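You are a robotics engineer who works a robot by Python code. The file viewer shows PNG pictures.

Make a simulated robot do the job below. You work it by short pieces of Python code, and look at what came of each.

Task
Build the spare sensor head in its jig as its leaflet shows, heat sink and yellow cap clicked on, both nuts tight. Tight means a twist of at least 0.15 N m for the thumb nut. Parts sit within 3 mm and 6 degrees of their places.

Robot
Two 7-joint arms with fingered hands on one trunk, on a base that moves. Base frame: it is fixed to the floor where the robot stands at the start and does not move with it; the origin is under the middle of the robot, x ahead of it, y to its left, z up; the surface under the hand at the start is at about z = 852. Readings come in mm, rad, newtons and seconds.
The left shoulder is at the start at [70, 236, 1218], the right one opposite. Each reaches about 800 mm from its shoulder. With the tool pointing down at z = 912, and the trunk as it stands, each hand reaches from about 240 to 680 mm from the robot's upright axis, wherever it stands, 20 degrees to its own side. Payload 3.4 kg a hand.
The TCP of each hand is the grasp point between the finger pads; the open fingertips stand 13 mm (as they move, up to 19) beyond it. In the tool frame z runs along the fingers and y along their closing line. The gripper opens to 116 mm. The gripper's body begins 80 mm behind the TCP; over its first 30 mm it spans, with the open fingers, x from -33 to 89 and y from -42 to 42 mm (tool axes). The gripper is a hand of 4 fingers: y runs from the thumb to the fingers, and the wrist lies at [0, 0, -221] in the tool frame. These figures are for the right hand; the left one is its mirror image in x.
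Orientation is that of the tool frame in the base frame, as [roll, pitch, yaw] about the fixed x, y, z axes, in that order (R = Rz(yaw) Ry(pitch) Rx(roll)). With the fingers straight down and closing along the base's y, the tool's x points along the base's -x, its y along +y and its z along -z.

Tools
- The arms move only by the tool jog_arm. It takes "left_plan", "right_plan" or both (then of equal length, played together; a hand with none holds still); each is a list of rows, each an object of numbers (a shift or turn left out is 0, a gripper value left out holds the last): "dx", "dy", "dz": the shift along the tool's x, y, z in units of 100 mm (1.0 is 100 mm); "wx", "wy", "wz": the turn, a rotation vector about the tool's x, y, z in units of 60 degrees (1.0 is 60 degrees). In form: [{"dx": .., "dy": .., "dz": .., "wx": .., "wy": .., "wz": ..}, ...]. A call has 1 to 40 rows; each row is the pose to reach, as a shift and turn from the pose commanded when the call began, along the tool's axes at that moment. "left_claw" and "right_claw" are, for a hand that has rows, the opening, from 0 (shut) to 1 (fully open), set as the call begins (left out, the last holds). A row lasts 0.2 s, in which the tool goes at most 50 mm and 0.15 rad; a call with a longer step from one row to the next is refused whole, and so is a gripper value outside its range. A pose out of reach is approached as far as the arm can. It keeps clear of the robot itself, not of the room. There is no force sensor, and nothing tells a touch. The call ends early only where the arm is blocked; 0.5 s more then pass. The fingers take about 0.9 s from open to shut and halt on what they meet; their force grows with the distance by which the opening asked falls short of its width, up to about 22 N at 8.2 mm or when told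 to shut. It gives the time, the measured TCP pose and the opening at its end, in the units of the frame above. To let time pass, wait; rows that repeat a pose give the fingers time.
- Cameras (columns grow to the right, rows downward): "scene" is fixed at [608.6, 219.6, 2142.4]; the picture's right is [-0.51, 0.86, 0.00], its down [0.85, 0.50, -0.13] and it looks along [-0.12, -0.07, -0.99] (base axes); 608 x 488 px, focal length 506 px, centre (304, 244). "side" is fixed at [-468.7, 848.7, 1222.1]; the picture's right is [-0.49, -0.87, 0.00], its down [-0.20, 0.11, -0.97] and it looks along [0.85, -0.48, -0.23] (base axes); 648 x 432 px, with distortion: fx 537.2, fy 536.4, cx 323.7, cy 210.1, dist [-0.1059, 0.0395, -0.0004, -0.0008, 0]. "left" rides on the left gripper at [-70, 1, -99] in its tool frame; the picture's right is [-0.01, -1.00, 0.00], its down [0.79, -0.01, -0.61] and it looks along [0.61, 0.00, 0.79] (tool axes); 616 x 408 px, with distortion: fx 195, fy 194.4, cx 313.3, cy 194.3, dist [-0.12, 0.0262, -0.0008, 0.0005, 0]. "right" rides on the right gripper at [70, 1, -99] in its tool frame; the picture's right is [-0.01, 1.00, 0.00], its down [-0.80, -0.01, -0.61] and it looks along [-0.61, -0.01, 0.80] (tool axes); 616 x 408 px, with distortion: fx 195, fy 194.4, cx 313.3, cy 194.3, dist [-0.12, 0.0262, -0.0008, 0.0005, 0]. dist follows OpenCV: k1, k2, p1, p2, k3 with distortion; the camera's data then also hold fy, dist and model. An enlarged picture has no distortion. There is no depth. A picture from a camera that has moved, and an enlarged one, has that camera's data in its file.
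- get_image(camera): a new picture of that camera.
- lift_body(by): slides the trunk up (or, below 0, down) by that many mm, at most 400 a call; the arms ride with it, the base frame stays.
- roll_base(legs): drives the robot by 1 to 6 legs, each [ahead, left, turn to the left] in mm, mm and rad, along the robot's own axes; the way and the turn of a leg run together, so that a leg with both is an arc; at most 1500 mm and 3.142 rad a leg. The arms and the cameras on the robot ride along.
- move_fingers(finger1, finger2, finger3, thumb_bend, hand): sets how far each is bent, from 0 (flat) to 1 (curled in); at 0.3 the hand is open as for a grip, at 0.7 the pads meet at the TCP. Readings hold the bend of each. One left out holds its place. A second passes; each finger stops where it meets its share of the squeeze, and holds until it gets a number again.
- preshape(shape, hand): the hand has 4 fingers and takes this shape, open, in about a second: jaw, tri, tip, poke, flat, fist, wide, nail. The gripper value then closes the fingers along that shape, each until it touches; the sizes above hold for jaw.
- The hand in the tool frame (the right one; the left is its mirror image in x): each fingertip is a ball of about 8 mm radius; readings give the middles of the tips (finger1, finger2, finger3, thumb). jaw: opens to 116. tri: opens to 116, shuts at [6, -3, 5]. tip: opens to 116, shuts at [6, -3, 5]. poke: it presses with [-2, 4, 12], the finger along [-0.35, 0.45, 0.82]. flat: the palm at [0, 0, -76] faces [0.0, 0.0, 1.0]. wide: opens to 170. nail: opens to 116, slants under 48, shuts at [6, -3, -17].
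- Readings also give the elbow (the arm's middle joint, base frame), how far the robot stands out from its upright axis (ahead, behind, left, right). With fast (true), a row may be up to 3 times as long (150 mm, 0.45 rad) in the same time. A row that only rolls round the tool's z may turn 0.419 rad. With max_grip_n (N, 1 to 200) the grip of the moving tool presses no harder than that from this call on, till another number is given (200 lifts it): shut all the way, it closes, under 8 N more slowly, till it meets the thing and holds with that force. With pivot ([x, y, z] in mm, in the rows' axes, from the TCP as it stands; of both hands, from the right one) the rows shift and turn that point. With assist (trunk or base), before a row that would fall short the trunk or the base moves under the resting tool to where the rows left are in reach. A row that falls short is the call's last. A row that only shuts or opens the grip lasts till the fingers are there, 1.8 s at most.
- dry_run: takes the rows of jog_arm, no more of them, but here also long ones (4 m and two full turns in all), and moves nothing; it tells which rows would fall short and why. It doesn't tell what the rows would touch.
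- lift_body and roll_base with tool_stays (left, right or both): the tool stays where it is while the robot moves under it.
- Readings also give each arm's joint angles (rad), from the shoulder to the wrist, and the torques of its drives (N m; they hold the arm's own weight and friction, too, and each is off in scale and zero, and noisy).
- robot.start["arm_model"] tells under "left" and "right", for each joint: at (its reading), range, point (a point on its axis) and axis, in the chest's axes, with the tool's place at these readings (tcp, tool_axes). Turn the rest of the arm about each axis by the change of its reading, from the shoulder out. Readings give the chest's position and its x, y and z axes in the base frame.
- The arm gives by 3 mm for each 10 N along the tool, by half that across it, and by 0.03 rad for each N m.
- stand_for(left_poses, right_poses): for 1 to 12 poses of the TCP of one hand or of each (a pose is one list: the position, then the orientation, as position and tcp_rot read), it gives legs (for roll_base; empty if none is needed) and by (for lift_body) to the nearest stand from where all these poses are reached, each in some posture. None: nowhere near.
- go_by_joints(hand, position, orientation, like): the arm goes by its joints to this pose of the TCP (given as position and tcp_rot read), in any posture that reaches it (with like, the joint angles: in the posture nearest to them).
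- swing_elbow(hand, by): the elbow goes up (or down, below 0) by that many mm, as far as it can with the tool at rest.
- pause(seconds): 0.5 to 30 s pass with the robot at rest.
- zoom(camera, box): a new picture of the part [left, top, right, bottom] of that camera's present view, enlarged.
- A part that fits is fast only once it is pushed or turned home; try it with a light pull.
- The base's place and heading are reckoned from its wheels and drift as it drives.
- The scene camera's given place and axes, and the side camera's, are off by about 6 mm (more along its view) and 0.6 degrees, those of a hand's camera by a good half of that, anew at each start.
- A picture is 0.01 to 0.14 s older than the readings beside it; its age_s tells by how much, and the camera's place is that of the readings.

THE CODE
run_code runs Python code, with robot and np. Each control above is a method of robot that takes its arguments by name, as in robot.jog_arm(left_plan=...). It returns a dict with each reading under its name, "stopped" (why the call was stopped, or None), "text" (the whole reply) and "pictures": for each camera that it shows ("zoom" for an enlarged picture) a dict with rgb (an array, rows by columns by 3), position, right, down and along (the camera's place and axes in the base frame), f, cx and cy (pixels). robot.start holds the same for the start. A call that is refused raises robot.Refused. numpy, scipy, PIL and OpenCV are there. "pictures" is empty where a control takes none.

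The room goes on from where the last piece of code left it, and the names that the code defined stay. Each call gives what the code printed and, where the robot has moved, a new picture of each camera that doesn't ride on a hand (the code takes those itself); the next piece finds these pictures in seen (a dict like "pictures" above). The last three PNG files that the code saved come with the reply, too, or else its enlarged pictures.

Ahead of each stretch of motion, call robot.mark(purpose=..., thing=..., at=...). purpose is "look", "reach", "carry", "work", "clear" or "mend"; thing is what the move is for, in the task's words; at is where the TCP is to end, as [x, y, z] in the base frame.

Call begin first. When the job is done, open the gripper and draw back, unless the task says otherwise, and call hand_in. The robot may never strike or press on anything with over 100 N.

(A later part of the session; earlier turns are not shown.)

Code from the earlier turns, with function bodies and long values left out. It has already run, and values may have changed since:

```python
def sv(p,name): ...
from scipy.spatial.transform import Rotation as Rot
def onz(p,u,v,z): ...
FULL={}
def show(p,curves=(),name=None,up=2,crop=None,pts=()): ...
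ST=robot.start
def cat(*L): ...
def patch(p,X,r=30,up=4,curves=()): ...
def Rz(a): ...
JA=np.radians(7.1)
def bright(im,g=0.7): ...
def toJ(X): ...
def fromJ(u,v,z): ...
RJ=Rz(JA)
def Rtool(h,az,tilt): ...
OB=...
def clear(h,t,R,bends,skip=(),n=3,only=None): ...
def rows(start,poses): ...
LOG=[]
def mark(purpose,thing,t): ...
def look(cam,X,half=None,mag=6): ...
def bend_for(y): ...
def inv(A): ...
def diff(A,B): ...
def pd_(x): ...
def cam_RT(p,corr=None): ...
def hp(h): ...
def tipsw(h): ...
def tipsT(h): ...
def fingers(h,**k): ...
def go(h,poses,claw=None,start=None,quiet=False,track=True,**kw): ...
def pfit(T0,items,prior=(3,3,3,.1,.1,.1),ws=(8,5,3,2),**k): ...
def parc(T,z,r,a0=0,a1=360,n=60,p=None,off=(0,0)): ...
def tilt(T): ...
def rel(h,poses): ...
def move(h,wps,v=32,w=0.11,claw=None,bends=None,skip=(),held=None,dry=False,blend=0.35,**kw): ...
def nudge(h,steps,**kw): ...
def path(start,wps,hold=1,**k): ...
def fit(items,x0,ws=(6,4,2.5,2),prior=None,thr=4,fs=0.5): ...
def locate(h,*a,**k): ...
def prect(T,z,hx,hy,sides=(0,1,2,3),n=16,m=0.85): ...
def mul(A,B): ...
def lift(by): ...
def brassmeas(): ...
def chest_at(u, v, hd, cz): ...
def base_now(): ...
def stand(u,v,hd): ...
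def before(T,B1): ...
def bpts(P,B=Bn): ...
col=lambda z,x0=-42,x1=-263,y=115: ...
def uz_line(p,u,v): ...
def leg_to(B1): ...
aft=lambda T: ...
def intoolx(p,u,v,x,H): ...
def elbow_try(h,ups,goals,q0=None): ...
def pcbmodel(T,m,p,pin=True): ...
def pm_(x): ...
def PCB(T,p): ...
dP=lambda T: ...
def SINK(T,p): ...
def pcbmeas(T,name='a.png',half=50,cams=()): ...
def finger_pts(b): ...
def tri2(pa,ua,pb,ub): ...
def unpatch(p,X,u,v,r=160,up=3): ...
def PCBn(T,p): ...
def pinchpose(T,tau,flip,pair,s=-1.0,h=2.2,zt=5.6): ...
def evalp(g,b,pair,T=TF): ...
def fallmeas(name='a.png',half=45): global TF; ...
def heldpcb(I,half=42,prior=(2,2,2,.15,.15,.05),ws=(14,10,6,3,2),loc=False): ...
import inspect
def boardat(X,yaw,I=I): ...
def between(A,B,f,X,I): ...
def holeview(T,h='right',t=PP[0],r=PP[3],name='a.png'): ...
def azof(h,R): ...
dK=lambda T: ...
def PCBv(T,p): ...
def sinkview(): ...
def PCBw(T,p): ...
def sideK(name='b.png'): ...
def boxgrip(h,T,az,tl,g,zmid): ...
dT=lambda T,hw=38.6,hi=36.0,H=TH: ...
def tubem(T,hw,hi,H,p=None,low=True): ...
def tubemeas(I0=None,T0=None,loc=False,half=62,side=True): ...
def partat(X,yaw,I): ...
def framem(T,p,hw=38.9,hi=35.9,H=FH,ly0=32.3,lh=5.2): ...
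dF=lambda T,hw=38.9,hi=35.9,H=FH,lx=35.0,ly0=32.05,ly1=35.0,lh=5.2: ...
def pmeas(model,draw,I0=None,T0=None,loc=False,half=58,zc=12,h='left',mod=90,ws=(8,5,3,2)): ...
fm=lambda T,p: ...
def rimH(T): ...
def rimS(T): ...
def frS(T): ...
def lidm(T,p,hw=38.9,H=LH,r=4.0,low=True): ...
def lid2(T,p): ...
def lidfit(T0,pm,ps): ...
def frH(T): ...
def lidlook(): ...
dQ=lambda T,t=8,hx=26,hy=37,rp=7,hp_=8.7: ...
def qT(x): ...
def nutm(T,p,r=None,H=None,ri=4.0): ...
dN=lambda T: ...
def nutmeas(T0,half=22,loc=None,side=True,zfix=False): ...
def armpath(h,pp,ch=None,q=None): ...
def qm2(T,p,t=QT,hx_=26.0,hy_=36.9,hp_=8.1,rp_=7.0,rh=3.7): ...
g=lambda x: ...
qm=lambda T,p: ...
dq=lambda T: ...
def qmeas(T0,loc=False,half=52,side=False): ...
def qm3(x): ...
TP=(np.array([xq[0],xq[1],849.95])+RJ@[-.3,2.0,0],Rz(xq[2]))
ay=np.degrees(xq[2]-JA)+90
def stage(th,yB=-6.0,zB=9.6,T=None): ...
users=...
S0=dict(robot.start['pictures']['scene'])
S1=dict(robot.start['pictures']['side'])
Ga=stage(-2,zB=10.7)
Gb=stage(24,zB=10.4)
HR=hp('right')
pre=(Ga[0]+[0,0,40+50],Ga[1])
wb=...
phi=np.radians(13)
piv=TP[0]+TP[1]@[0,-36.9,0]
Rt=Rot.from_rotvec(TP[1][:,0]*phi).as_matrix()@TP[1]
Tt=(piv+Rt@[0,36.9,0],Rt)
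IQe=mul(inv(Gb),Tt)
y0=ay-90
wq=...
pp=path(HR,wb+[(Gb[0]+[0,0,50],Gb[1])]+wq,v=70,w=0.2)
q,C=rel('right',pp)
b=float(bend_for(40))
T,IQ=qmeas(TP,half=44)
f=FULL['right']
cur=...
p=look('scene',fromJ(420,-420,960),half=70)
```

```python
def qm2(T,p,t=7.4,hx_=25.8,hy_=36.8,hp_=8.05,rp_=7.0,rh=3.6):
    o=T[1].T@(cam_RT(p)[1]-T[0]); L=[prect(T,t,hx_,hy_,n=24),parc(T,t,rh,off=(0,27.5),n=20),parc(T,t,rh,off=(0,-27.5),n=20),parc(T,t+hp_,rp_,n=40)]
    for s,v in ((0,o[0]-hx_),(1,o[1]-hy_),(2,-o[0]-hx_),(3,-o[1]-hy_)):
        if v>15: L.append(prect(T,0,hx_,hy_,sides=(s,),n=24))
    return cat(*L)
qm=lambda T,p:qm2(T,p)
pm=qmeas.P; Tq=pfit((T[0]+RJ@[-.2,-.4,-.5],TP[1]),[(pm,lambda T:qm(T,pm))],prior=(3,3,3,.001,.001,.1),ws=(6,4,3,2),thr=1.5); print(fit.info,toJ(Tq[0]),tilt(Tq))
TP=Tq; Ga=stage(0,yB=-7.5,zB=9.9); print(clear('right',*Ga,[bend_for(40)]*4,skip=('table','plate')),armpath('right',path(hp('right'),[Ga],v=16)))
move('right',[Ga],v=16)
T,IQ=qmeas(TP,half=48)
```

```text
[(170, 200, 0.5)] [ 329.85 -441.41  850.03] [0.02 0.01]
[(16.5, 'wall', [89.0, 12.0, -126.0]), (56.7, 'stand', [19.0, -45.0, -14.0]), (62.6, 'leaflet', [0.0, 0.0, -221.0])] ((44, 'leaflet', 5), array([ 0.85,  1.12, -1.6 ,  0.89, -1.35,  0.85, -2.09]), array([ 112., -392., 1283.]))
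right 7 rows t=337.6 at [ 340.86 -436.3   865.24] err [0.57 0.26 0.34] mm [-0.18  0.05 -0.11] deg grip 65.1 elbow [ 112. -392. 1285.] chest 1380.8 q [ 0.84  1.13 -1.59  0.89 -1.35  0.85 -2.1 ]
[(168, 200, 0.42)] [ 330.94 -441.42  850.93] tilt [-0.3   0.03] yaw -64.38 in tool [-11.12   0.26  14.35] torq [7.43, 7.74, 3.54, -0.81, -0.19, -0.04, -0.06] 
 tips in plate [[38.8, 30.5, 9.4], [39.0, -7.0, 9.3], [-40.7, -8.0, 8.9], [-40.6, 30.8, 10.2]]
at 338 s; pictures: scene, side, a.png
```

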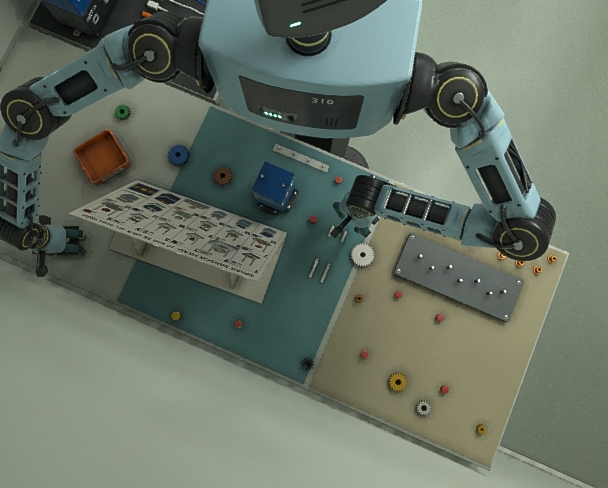

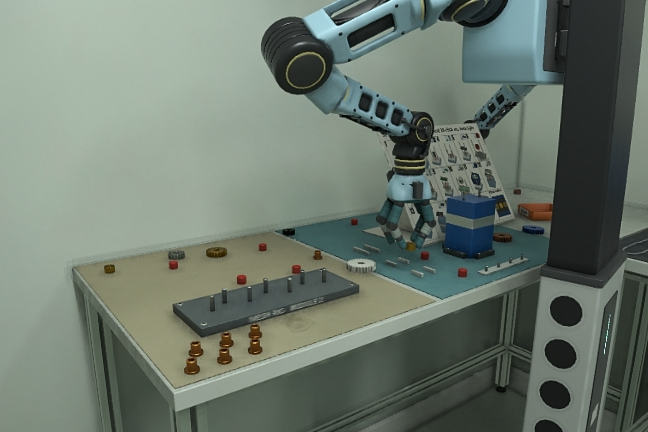

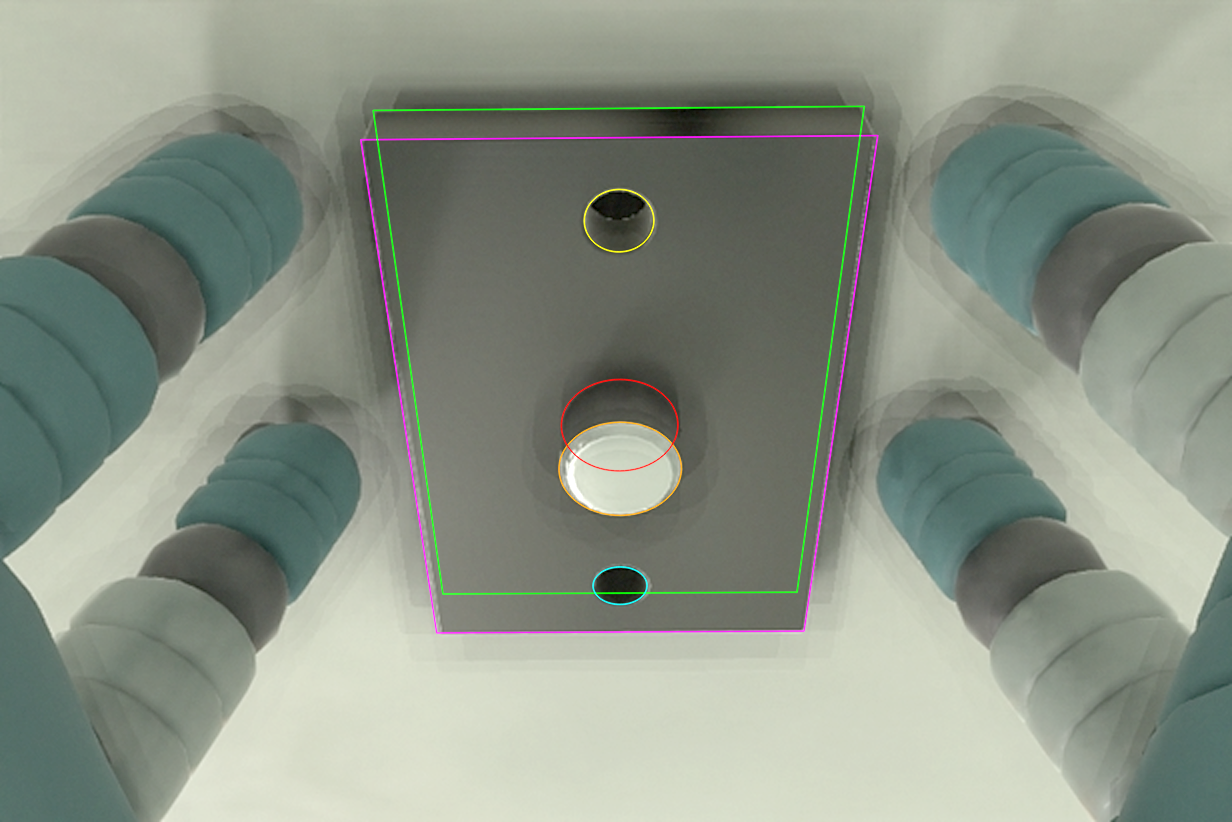

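```python
nudge('right',[[0,0,-.7],[0,0,-.7]])
fingers('right',finger1=0.542,thumb_bend=0.535)
T,IQ=qmeas(T,half=48)
```

```text
right 2 rows t=338.0 at [ 340.82 -436.48  865.08] err [0.37 0.03 0.73] mm [-0.11 -0.01 -0.08] deg grip 65.1 elbow [ 112. -392. 1285.] chest 1380.8 q [ 0.84  1.13 -1.59  0.89 -1.35  0.84 -2.1 ]
t 339.4 bend [0.54, 0.48, 0.48, 0.54] tips [[19.0, 30.5, 4.9], [-18.3, 39.2, 5.1], [-19.0, -40.5, 5.6], [17.8, -33.0, 5.6]] w 49.0
[(177, 200, 0.43)] [ 330.39 -440.72  850.98] tilt [-0.28 -0.03] yaw -63.57 in tool [-11.32  -0.61  14.56] torq [7.66, 8.56, 3.03, -0.61, -0.09, 0.13, -0.09] 
 tips in plate [[31.4, 30.1, 9.5], [39.7, -7.3, 9.5], [-40.0, -7.2, 9.0], [-32.1, 29.5, 8.8]]
at 339 s; pictures: scene, side, a.png
```

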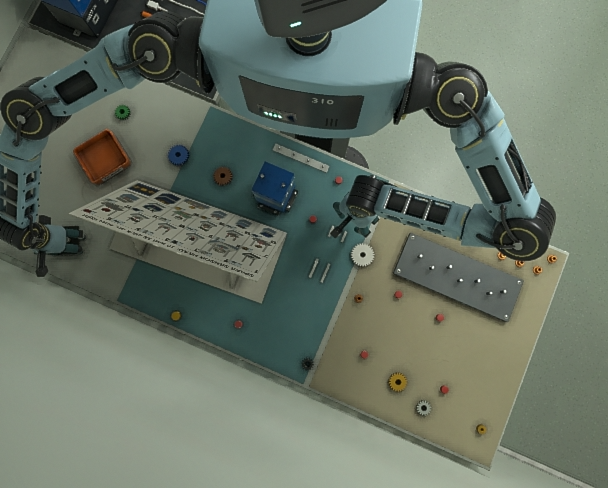

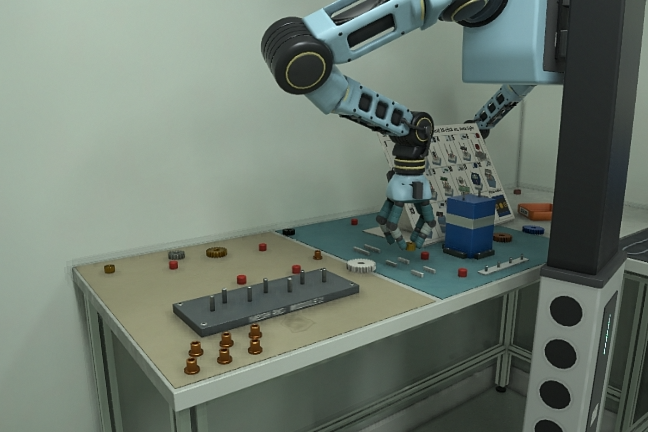

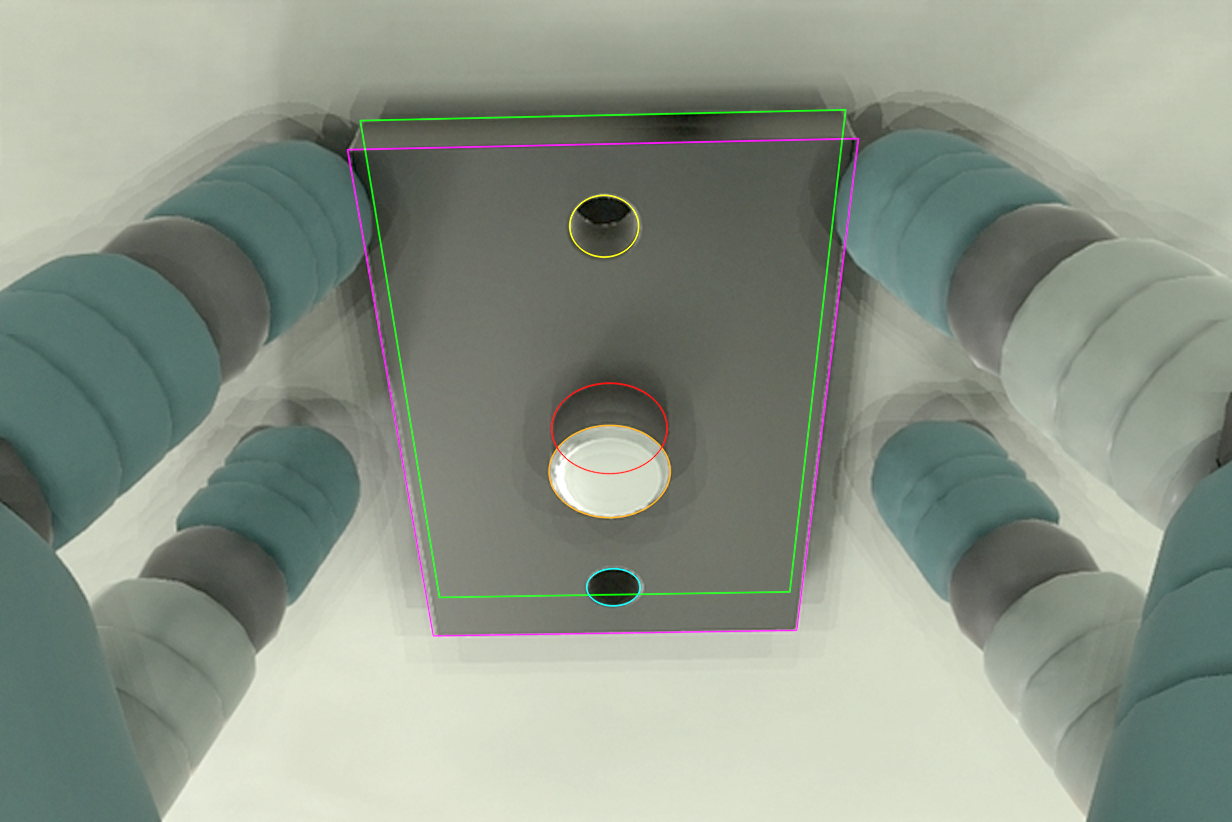

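```python
import inspect
print({k:ST[k] for k in ST if k.startswith('right') or k.startswith('chest')})
T,IQ=qmeas(T,side=True)
print('TP',toJ(TP[0]),TP[1].round(3))
print(list(OB.keys()))
```

```text
{'right_position': [775.6, -400.0, 867.2], 'right_tcp_rot': [3.141, 0.002, 0.576], 'right_grip_width': 49.0, 'right_shape': 'fingers', 'right_bend': [0.54, 0.48, 0.48, 0.54], 'right_fingertips': [[19.0, 30.5, 4.9], [-18.3, 39.2, 5.1], [-19.0, -40.5, 5.6], [17.8, -33.0, 5.6]], 'right_joint angles': [0.84, 1.127, -1.593, 0.89, -1.346, 0.845, -2.103], 'right_joint torques': [7.66, 8.56, 3.03, -0.61, -0.09, 0.13, -0.09], 'right_elbow': [542.0, -385.3, 1285.0], 'chest position': [210.0, -6.6, 1380.8], 'chest axes': [[0.9342, 0.3569, -0.0018], [-0.3568, 0.9342, 0.0008], [0.002, -0.0001, 1.0]], "right joints allow a turn about the tool's z of": [5.061, -0.873]}
[(170, 200, 0.4)] [ 330.38 -440.67  850.97] tilt [-0.25 -0.09] yaw -63.71 in tool [-11.31  -0.65  14.57] torq [7.66, 8.56, 3.03, -0.61, -0.09, 0.13, -0.09] 
 tips in plate [[31.4, 30.1, 9.5], [39.8, -7.2, 9.6], [-39.9, -7.3, 9.0], [-32.1, 29.4, 8.7]]
TP [ 329.85 -441.41  850.03] [[ 0.54  0.84  0.  ]
 [-0.84  0.54  0.  ]
 [-0.   -0.    1.  ]]
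['rodL', 'rodR', 'table', 'wall', 'leaflet', 'stand', 'base', 'jigbars', 'rig', 'ring', 'lens', 'nut2', 'cap', 'o0', 'o1', 'o2', 'o3', 'o4', 'o5', 'o6', 'o7', 'o8', 'o9', 'o10', 'o11', 'o12', 'o13', 'o14', 'spL', 'spR', 'mount', 'red', 'brass', 'sp2', 'sp3', 'pcb', 'pin', 'sink', 'tubeJ', 'plate']
at 339 s; pictures: a.png, b.png
```

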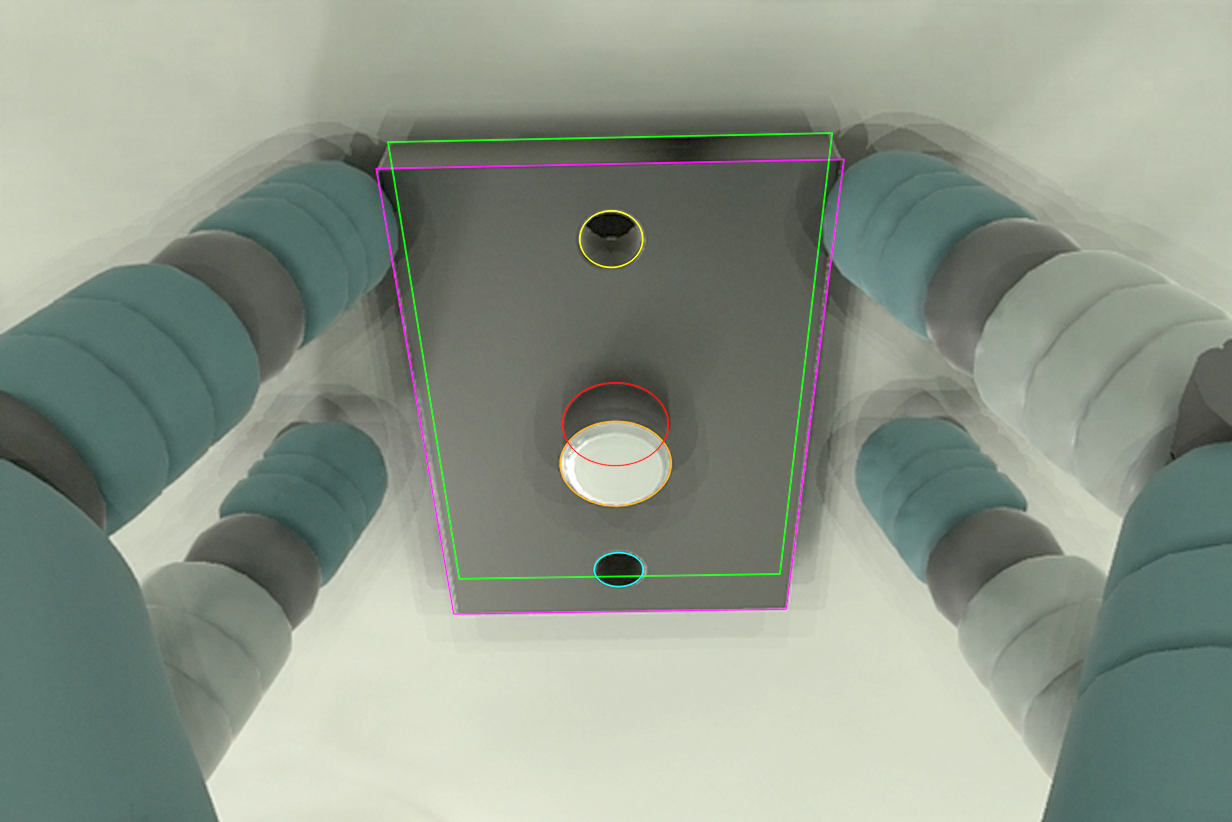

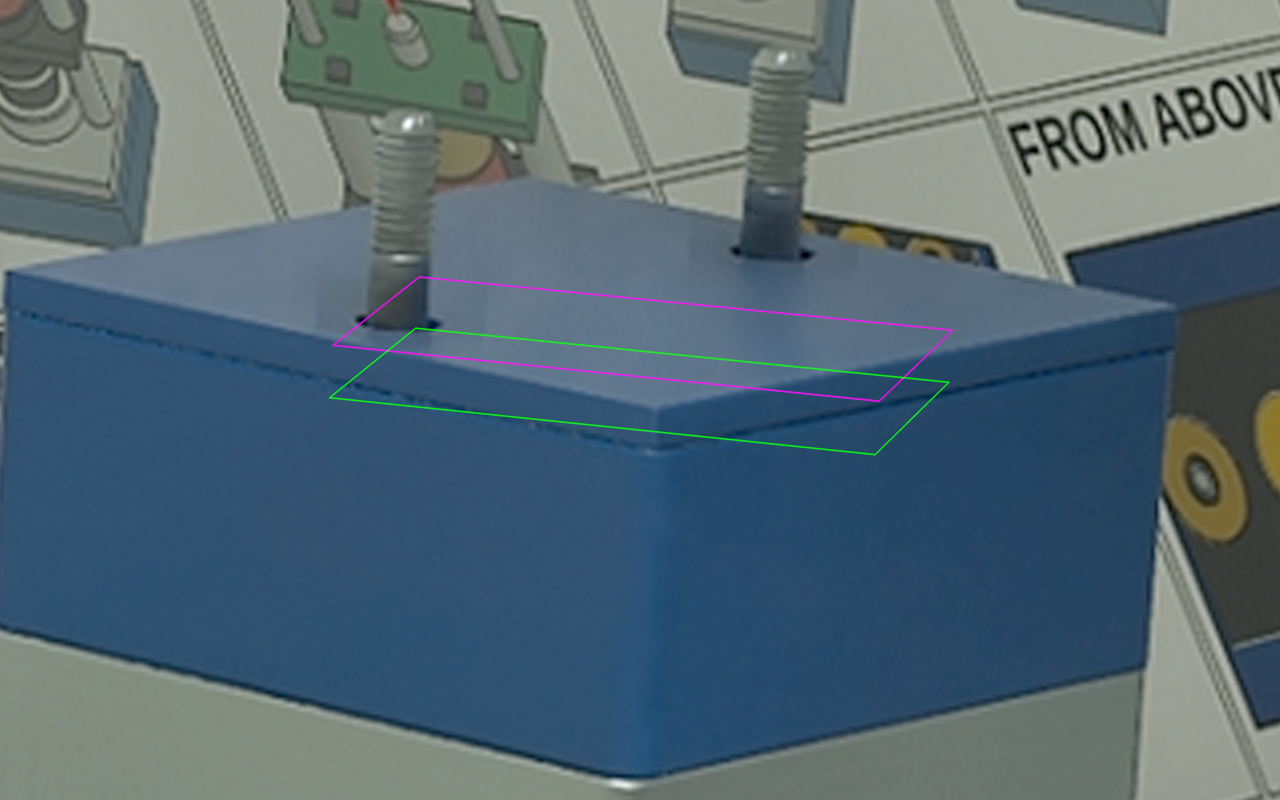

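```python
TL=(T[0].copy(),Rz(JA+np.radians(-63.71)))
H=hp('right')
print(pd_(diff(H,stage(0,-7.3,9.3,TL))))
# rotate about the line of the two free tips, relative to the present pose
pB=H[0]+H[1]@[-19,0,5.3]; ax=H[1][:,1]
def rotB(th,dz):
    best=None
    for s in (1,-1):
        Rr=Rot.from_rotvec(ax*s*np.radians(th)).as_matrix()
        t=pB+Rr@(H[0]-pB)+[0,0,dz]
        if best is None or t[2]>best[0][2]: best=(t,Rr@H[1])
    return best
pp=[rotB(th,1.1*min(1,th/12)) for th in (1.5,4,7,10,13,16,19,21.5,23.2,24,24)]
for p in pp[::3]+[pp[-1]]: print(toJ(p[0]),clear('right',p[0],p[1],[.54,.48,.48,.54],skip=('plate',)))
q,C=rel('right',pp)
print(robot.dry_run(right_plan=rows(C,q))['text'][:400])
print(armpath('right',pp))
```

```text
[ 0.08 -0.8   0.05] mm [-0.14  0.04 -0.44] deg
[ 340.73 -436.36  866.15] [(0.4, 'table', [-19.0, -40.0, 5.0]), (18.0, 'wall', [89.0, 12.0, -92.0]), (61.4, 'leaflet', [0.0, 0.0, -221.0])]
[ 339.77 -436.81  869.65] [(1.2, 'table', [-19.0, -40.0, 5.0]), (32.4, 'wall', [89.0, 12.0, -92.0]), (60.8, 'leaflet', [0.0, 0.0, -221.0])]
[ 338.38 -437.48  872.51] [(1.4, 'table', [-19.0, -40.0, 5.0]), (49.5, 'wall', [89.0, 12.0, -92.0]), (65.2, 'stand', [-19.0, -43.0, -4.0])]
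[ 337.45 -437.93  873.89] [(1.4, 'table', [-19.0, -40.0, 5.0]), (59.7, 'wall', [89.0, 12.0, -92.0]), (65.4, 'stand', [-19.0, -43.0, -4.0])]
[ 337.45 -437.93  873.89] [(1.4, 'table', [-19.0, -40.0, 5.0]), (59.7, 'wall', [89.0, 12.0, -92.0]), (65.4, 'stand', [-19.0, -43.0, -4.0])]
every row is in reach
right fingertips at the last pose, as now bent (base frame): [[805.0, -418.0, 877.0], [781.0, -444.0, 862.0], [737.0, -377.0, 862.0], [769.0, -365.0, 876.0]]
((46, 'leaflet', 0), array([ 0.51,  1.34, -1.39,  1.14, -0.79,  0.39, -2.6 ]), array([  60., -431., 1305.]))
at 339 s; pictures: scene, side
```

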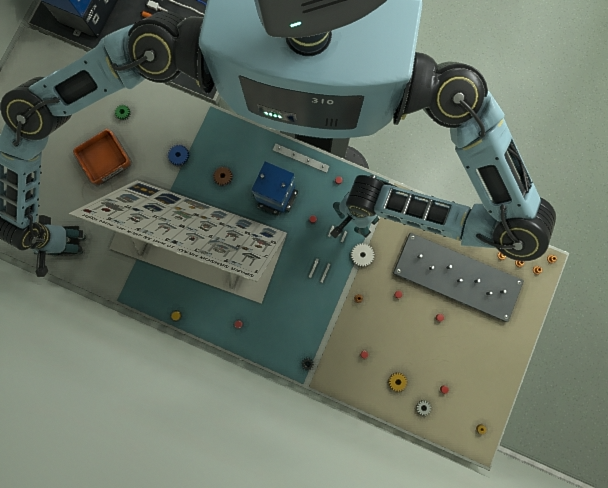

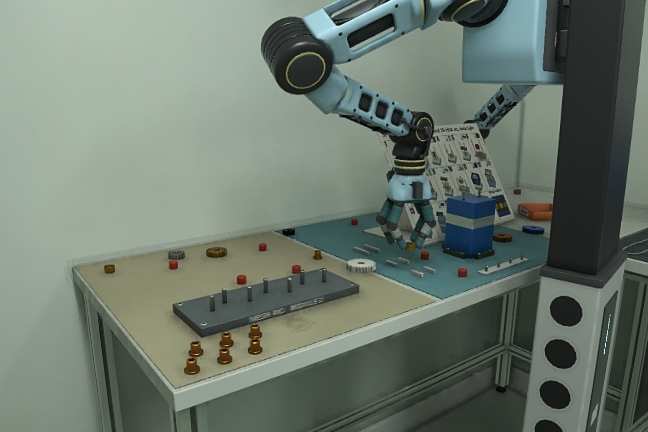

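```python
mark('reach','black top plate',pp[-1][0])
go('right',q,start=C)
# expected plate pose: tipped about its near bottom edge
a=np.radians(13.0); Rr=Rot.from_rotvec(TL[1][:,0]*a).as_matrix(); e=TL[0]+TL[1]@[0,-36.8,0]
T0=(e+Rr@(TL[0]-e),Rr@TL[1])
T,IQ=qmeas(T0)
print(ST['right_bend'])
```

```text
right 11 rows t=341.9 at [ 336.6  -438.91  872.5 ] err [-0.47 -0.85 -0.51] mm [ 0.    0.1  -0.05] deg grip 48.9 elbow [  59. -427. 1307.] chest 1380.8 q [ 0.48  1.35 -1.37  1.13 -0.77  0.4  -2.63]
Traceback (most recent call last):
  File "code239", line 9, in qmeas
    T=pfit(T0,[(pm,lambda T:qm(T,pm))],prior=(3,3,3,.1,.1,.1),ws=(10,6,3,2),thr=1.5); I=mul(inv(H),T)
  File "code34", line 4, in pfit
    x=fit([(it[0],(lambda x,f=it[1]:f(pert(T0,x))))+tuple(it[2:]) for it in items],np.zeros(6),prior=prior,ws=ws,**k)
  File "code49", line 19, in fit
    x=least_squares(res,x,x_scale='jac').x
      ~~~~~~~~~~~~~^^^^^^^^^^^^^^^^^^^^^
  File "code49", line 16, in res
    r=np.concatenate([((proj(p,fn(x)[0])-e)*n).sum(1)*wt for p,fn,e,n,wt in data])
                        ~~~~~~~~~~~~~~~~^~
ValueError: operands could not be broadcast together with shapes (176,2) (200,2)
at 342 s; pictures: scene, side, 1226_zoom.png
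```

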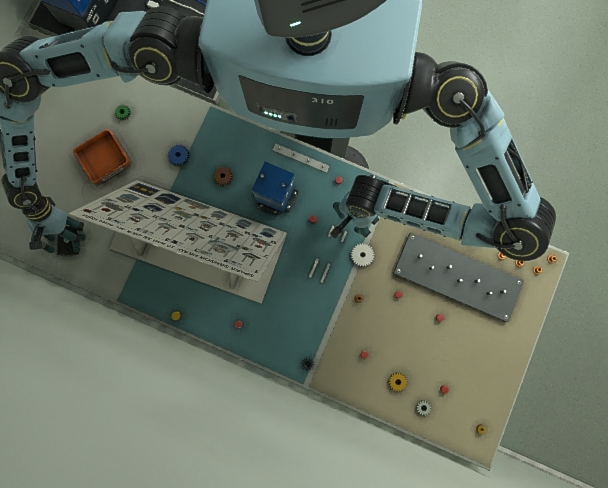

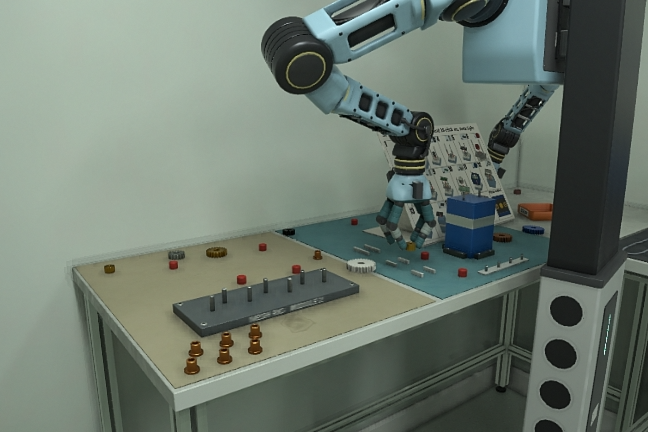

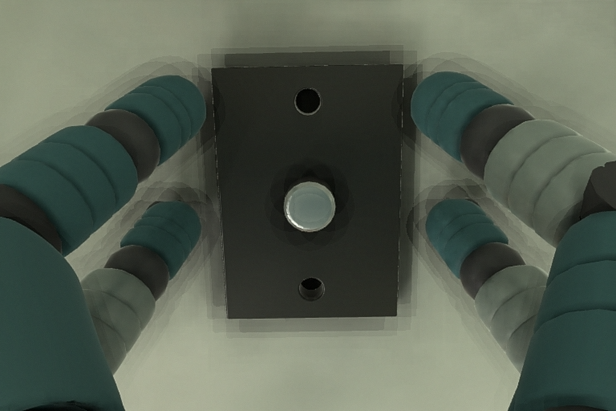

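```python
def qm2(T,p,t=7.4,hx_=25.8,hy_=36.8,hp_=8.05,rp_=7.0,rh=3.6,T0=None):
    T0=T0 or T
    o=T0[1].T@(cam_RT(p)[1]-T0[0]); L=[prect(T,t,hx_,hy_,n=24),parc(T,t,rh,off=(0,27.5),n=20),parc(T,t,rh,off=(0,-27.5),n=20),parc(T,t+hp_,rp_,n=40)]
    for s,v in ((0,o[0]-hx_),(1,o[1]-hy_),(2,-o[0]-hx_),(3,-o[1]-hy_)):
        if v>15: L.append(prect(T,0,hx_,hy_,sides=(s,),n=24))
    return cat(*L)
def qmeas(T0,loc=False,half=52,side=False):
    if loc: locate('right',look('right',fromJ(0,0,865),half=75))
    H=hp('right'); pm=look('right',T0[0]+[0,0,4],half=half)
    T=pfit(T0,[(pm,lambda T:qm2(T,pm,T0=T0))],prior=(3,3,3,.1,.1,.1),ws=(10,6,3,2),thr=1.5); I=mul(inv(H),T)
    print(fit.info,toJ(T[0]),'tilt',tilt(T),'yaw %.2f'%((np.degrees(np.arctan2(T[1][1,0],T[1][0,0])-JA)+90)%180-90),'in tool',I[0].round(2),'torq',ST['right_joint torques'],'\n tips in plate',((tipsw('right')-T[0])@T[1]).round(1).tolist())
    im=show(pm,dq(T)).astype(float); sv(np.clip((im/255)**0.6*290,0,255).astype(np.uint8),'a.png'); qmeas.P=pm
    if side: sv(bright(patch(look('side',T[0]),T[0],r=160,up=4,curves=dq(T)[:2])[250:1050]),'b.png')
    return T,I
T,IQ=qmeas(TL)
print(ST['right_bend'],ST['right_fingertips'],tipsT('right'))
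for h,p,s in LOG[-4:]: print(h,s['time_s'],s['right_bend'],s['right_fingertips'],s['right_grip_width'])
```

```text
[(133, 176, 0.39)] [ 329.43 -441.74  849.75] tilt [-0.53  0.92] yaw -63.36 in tool [-16.22  -0.59  17.71] torq [4.98, 11.02, 3.91, -0.63, 0.01, -0.11, -0.1] 
 tips in plate [[31.9, 26.6, 25.4], [39.9, -7.5, 10.0], [-39.8, -6.9, 10.7], [-31.6, 26.7, 25.4]]
[0.54, 0.48, 0.48, 0.53] [[19.0, 30.5, 4.9], [-18.3, 39.2, 5.1], [-19.0, -40.5, 5.6], [17.8, -33.0, 5.6]] [[ 19.   30.5   4.9]
 [-18.3  39.2   5.1]
 [-19.  -40.5   5.6]
 [ 17.8 -33.    5.6]]
right 334.7 [0.48, 0.48, 0.48, 0.48] [[19.2, 39.2, 4.7], [-18.3, 39.2, 5.1], [-19.0, -40.5, 5.6], [19.8, -40.2, 4.0]] 65.1
right 337.6 [0.48, 0.48, 0.48, 0.48] [[19.2, 39.2, 4.7], [-18.3, 39.2, 5.1], [-19.0, -40.5, 5.6], [19.8, -40.2, 4.0]] 65.1
right 338.0 [0.48, 0.48, 0.48, 0.48] [[19.2, 39.2, 4.7], [-18.3, 39.2, 5.1], [-19.0, -40.5, 5.6], [19.8, -40.2, 4.0]] 65.1
right 341.9 [0.54, 0.48, 0.48, 0.53] [[19.0, 30.5, 4.9], [-18.3, 39.2, 5.1], [-19.0, -40.5, 5.6], [17.8, -33.0, 5.6]] 48.9
at 342 s; pictures: a.png
```

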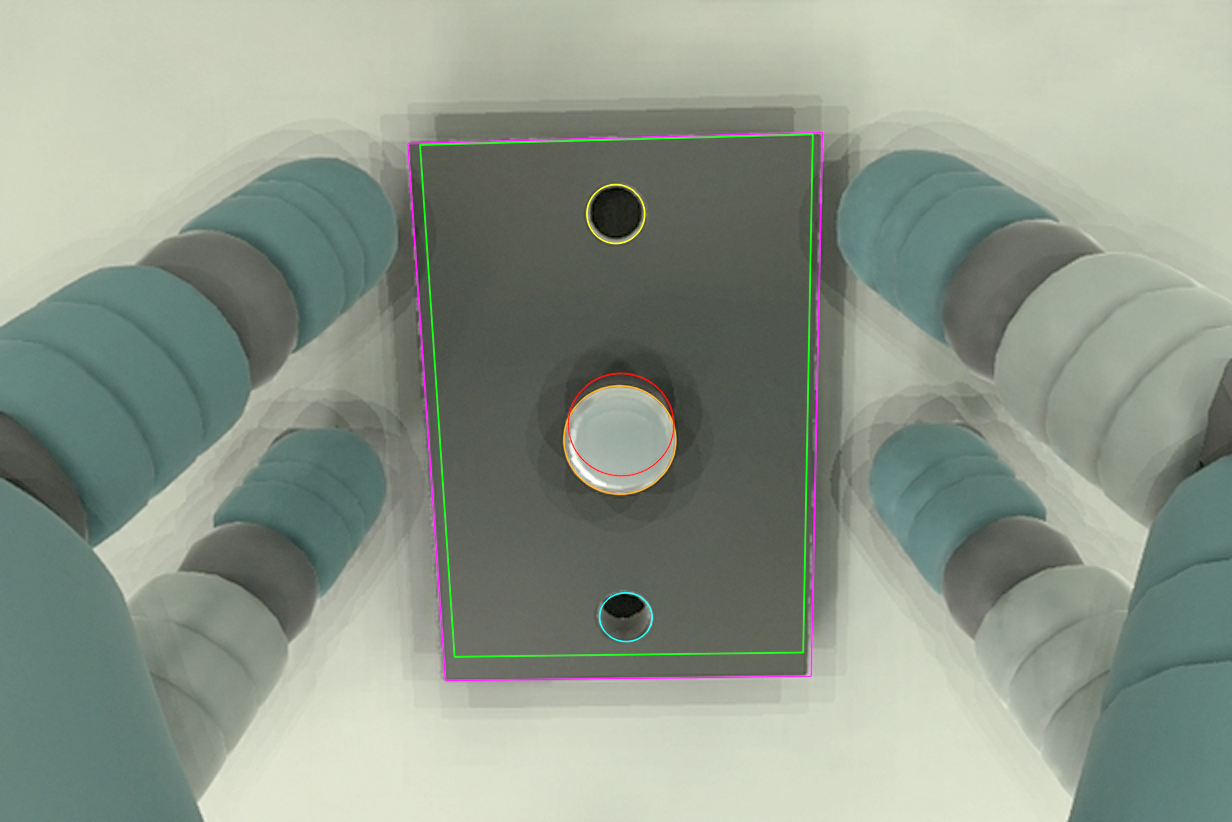

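```python
import linecache
ks=sorted([k for k in linecache.cache if k.startswith('code')],key=lambda k:int(k[4:]))
print(ks[-5:])
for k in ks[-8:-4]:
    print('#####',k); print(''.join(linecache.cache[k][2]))
print(ST['text'])
for h,p,s in LOG[-22:]: print(h,s['time_s'],toJ(p[0]),s['right_shape'],s['right_bend'],s['right_fingertips'],s['right_grip_width'])
```

```text
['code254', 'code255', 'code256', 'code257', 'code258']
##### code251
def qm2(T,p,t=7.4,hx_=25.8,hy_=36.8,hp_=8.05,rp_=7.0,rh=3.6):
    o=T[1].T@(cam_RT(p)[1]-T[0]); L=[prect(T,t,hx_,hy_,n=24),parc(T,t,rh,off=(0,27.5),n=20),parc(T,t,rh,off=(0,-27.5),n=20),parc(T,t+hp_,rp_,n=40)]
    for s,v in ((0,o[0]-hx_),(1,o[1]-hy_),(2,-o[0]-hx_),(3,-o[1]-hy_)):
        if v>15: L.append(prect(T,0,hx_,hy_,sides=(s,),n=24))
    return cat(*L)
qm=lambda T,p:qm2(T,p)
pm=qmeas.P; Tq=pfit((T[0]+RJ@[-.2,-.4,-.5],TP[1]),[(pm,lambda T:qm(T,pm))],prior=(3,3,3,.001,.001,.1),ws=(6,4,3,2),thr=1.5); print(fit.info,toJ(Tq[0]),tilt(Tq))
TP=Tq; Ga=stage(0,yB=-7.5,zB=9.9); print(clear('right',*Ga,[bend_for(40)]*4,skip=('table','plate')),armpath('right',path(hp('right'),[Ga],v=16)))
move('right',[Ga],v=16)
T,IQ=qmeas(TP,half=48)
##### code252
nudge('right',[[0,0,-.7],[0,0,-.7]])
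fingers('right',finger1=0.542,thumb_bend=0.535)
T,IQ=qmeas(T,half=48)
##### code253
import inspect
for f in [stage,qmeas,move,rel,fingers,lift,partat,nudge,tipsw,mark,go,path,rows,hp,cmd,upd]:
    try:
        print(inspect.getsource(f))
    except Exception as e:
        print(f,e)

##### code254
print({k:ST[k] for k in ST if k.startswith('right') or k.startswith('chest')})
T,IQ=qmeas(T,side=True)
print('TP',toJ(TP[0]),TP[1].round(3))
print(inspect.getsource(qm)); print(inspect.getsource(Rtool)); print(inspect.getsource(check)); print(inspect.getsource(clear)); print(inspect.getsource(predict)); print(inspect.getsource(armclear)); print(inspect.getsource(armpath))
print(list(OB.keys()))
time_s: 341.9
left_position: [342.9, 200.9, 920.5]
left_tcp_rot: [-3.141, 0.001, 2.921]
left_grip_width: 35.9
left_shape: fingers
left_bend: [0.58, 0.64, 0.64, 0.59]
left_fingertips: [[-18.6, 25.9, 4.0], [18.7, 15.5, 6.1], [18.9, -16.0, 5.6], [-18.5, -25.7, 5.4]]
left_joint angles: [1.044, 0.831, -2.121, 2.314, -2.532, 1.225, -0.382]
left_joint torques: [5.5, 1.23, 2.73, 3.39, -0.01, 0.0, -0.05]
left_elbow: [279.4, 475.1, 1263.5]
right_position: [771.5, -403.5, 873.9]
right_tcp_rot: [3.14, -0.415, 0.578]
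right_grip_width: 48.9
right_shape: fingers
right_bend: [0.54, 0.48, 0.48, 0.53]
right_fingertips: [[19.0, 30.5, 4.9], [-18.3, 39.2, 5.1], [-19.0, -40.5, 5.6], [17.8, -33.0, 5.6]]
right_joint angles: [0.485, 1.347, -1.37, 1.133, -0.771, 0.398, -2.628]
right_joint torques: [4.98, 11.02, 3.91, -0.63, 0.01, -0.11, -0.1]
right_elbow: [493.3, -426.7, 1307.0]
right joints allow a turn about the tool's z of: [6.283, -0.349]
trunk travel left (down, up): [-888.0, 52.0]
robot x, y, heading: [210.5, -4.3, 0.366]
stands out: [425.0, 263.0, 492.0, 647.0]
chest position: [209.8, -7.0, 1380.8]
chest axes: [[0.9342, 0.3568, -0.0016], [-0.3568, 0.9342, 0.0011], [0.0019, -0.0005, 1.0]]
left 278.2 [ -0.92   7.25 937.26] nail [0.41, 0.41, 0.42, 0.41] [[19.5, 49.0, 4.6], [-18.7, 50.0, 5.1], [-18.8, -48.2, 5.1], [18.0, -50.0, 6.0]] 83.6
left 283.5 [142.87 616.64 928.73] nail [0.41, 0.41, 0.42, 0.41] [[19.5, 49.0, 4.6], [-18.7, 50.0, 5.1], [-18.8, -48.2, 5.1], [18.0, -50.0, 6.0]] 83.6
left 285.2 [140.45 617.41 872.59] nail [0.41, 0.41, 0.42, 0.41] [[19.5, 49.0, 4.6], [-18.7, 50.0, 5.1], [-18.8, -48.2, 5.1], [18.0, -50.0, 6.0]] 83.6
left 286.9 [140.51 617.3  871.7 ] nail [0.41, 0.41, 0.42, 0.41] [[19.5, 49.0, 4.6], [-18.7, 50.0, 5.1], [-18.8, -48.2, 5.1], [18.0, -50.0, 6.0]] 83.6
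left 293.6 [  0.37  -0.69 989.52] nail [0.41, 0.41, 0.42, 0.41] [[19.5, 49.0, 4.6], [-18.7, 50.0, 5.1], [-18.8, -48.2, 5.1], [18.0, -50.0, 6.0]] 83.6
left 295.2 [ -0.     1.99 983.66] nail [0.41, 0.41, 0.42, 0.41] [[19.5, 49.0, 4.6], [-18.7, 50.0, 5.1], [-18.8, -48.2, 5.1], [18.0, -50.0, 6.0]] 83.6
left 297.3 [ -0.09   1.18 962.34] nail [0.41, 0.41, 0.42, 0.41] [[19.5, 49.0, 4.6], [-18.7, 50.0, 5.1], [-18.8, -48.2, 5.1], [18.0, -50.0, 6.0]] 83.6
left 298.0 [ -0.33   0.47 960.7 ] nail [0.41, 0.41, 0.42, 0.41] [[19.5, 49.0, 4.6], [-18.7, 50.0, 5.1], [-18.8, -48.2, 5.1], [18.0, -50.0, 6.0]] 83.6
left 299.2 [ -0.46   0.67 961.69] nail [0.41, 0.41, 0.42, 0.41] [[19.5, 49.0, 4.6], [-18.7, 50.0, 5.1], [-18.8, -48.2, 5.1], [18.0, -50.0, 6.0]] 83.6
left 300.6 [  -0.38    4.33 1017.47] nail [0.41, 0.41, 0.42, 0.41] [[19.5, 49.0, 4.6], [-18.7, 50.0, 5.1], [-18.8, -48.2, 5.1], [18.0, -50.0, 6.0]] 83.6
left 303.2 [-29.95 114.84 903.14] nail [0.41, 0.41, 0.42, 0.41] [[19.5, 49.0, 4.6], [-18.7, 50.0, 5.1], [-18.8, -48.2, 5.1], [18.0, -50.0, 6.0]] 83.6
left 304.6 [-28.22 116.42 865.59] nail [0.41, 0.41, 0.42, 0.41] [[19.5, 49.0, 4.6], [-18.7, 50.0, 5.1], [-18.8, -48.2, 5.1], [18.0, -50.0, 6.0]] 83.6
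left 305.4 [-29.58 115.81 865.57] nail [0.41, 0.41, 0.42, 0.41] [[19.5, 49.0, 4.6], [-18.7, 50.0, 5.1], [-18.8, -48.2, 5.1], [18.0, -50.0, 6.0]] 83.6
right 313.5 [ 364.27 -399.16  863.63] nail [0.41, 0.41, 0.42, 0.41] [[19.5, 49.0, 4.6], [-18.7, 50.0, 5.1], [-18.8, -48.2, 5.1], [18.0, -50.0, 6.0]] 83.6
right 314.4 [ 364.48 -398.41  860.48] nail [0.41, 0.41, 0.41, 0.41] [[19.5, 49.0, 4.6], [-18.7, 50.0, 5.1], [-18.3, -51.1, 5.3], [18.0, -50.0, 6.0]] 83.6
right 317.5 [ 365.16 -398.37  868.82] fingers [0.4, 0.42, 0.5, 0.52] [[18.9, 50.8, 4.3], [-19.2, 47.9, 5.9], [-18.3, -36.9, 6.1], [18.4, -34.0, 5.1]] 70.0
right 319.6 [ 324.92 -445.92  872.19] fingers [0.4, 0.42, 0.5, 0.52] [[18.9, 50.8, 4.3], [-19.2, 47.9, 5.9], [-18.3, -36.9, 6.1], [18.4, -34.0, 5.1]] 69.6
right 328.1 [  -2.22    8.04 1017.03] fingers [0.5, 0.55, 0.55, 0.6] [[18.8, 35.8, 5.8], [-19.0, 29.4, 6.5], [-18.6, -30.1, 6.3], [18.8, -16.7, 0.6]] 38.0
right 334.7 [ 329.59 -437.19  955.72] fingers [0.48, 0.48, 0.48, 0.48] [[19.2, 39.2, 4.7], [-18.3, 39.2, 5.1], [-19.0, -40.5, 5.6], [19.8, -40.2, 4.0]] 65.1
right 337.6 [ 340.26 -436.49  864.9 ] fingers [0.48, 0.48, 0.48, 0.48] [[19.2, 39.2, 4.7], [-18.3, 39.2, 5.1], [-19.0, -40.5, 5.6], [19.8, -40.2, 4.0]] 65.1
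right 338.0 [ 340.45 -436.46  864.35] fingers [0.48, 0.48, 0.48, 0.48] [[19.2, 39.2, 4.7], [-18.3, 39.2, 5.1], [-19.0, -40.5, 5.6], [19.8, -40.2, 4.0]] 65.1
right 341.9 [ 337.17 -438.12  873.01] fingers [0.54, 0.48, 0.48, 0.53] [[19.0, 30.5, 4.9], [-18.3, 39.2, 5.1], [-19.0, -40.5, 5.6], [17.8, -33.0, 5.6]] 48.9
at 342 s; pictures: none, as the robot has not moved
```

```python
mark('mend','black top plate',C[0])
qf=list(q); Cf=C
fingers('right',finger1=0.49,thumb_bend=0.485)
back=[qf[i] for i in (7,5,3,1)]+[(Cf[0]+[0,0,.2],Cf[1]),(Cf[0]+[0,0,-.4],Cf[1]),(Cf[0]+[0,0,-.4],Cf[1])]
go('right',back)
T,IQ=qmeas(TL)
```

```text
t 342.8 bend [0.49, 0.48, 0.48, 0.48] tips [[19.1, 38.5, 5.6], [-18.3, 39.2, 5.1], [-19.0, -40.5, 5.6], [18.3, -40.0, 4.6]] w 62.9
right 7 rows t=344.3 at [ 340.55 -436.37  864.77] err [-0.04  0.11  0.54] mm [ 0.27 -0.19  0.16] deg grip 63.3 elbow [ 110. -391. 1284.] chest 1382.4 q [ 0.82  1.13 -1.57  0.89 -1.35  0.85 -2.11]
[(170, 200, 0.43)] [ 330.12 -441.07  850.35] tilt [-0.28 -0.1 ] yaw -63.90 in tool [-11.49  -0.35  14.37] torq [8.12, 8.01, 3.31, -0.82, -0.22, 0.08, -0.06] 
 tips in plate [[38.9, 30.6, 8.7], [39.6, -6.8, 9.2], [-40.1, -7.5, 8.9], [-39.6, 29.8, 9.8]]
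at 344 s; pictures: scene, side, a.png
```

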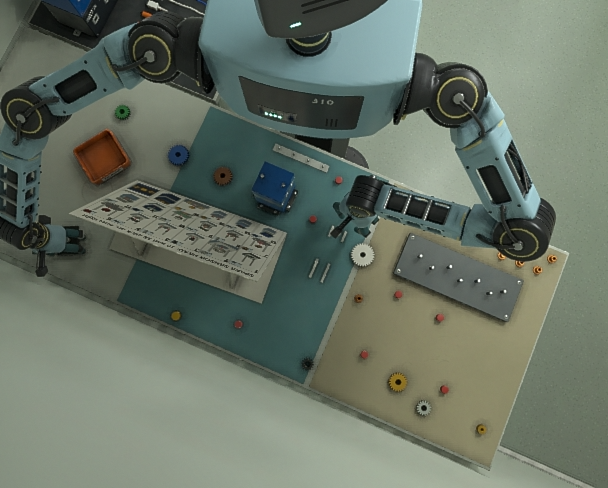

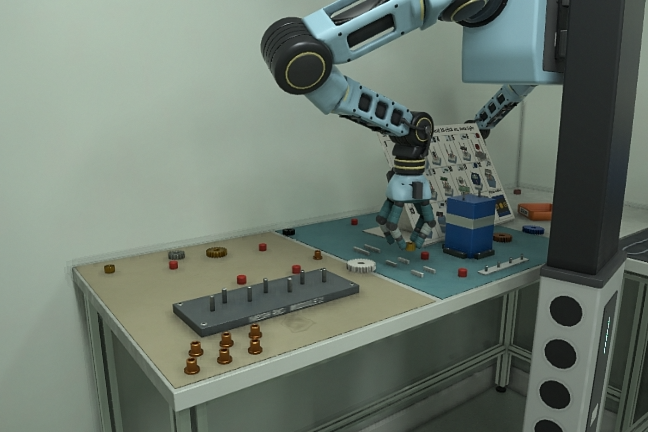

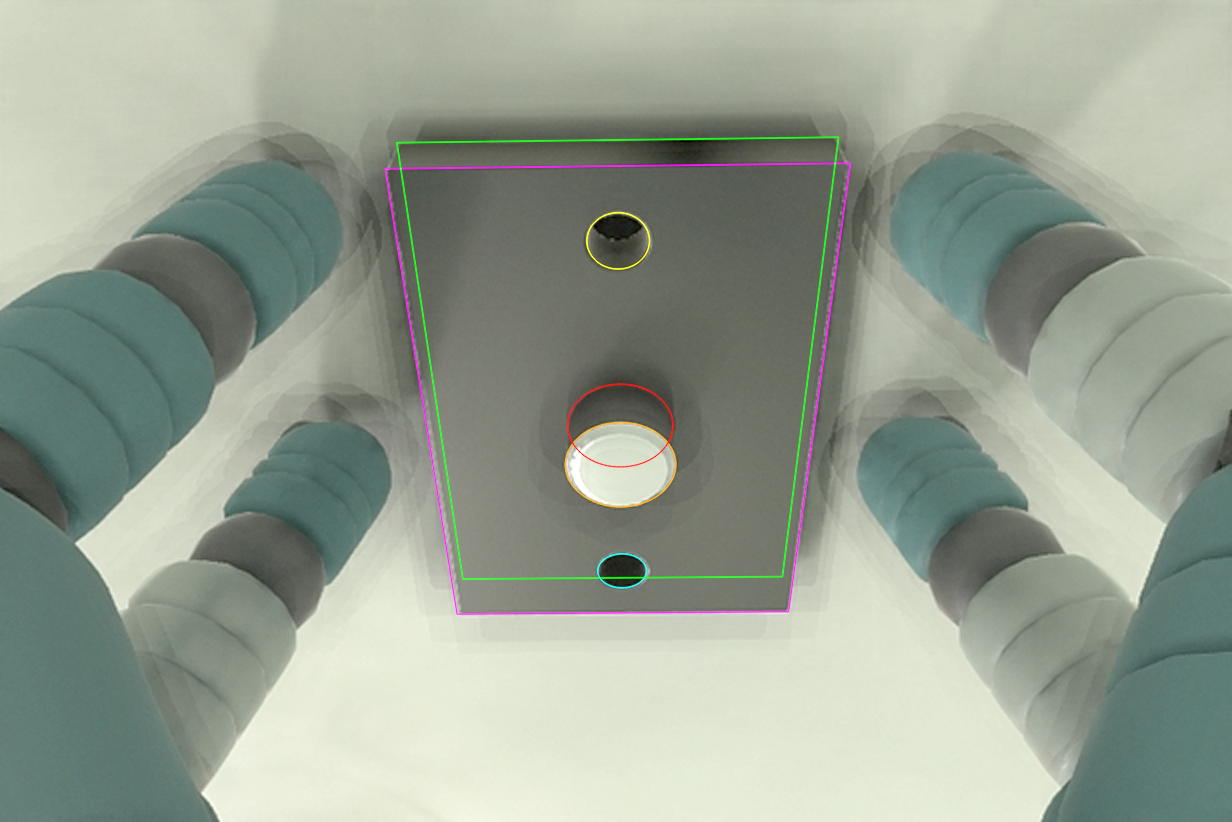

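```python
fingers('right',finger1=0.565,thumb_bend=0.56)
T,IQ=qmeas(T)
```

```text
t 345.5 bend [0.58, 0.48, 0.48, 0.58] tips [[18.6, 24.5, 4.1], [-18.3, 39.2, 5.1], [-19.0, -40.5, 5.6], [19.0, -23.7, 3.7]] w 33.4
[(168, 200, 0.43)] [ 329.61 -440.36  850.11] tilt [ 0.1  -0.45] yaw -64.58 in tool [-11.79   0.47  17.13] torq [6.01, 7.47, 2.25, -0.15, -0.18, -0.03, -0.05] 
 tips in plate [[23.6, 30.6, 13.5], [38.7, -6.2, 12.3], [-41.0, -7.8, 11.1], [-24.6, 30.4, 13.4]]
at 346 s; pictures: scene, side, a.png
```

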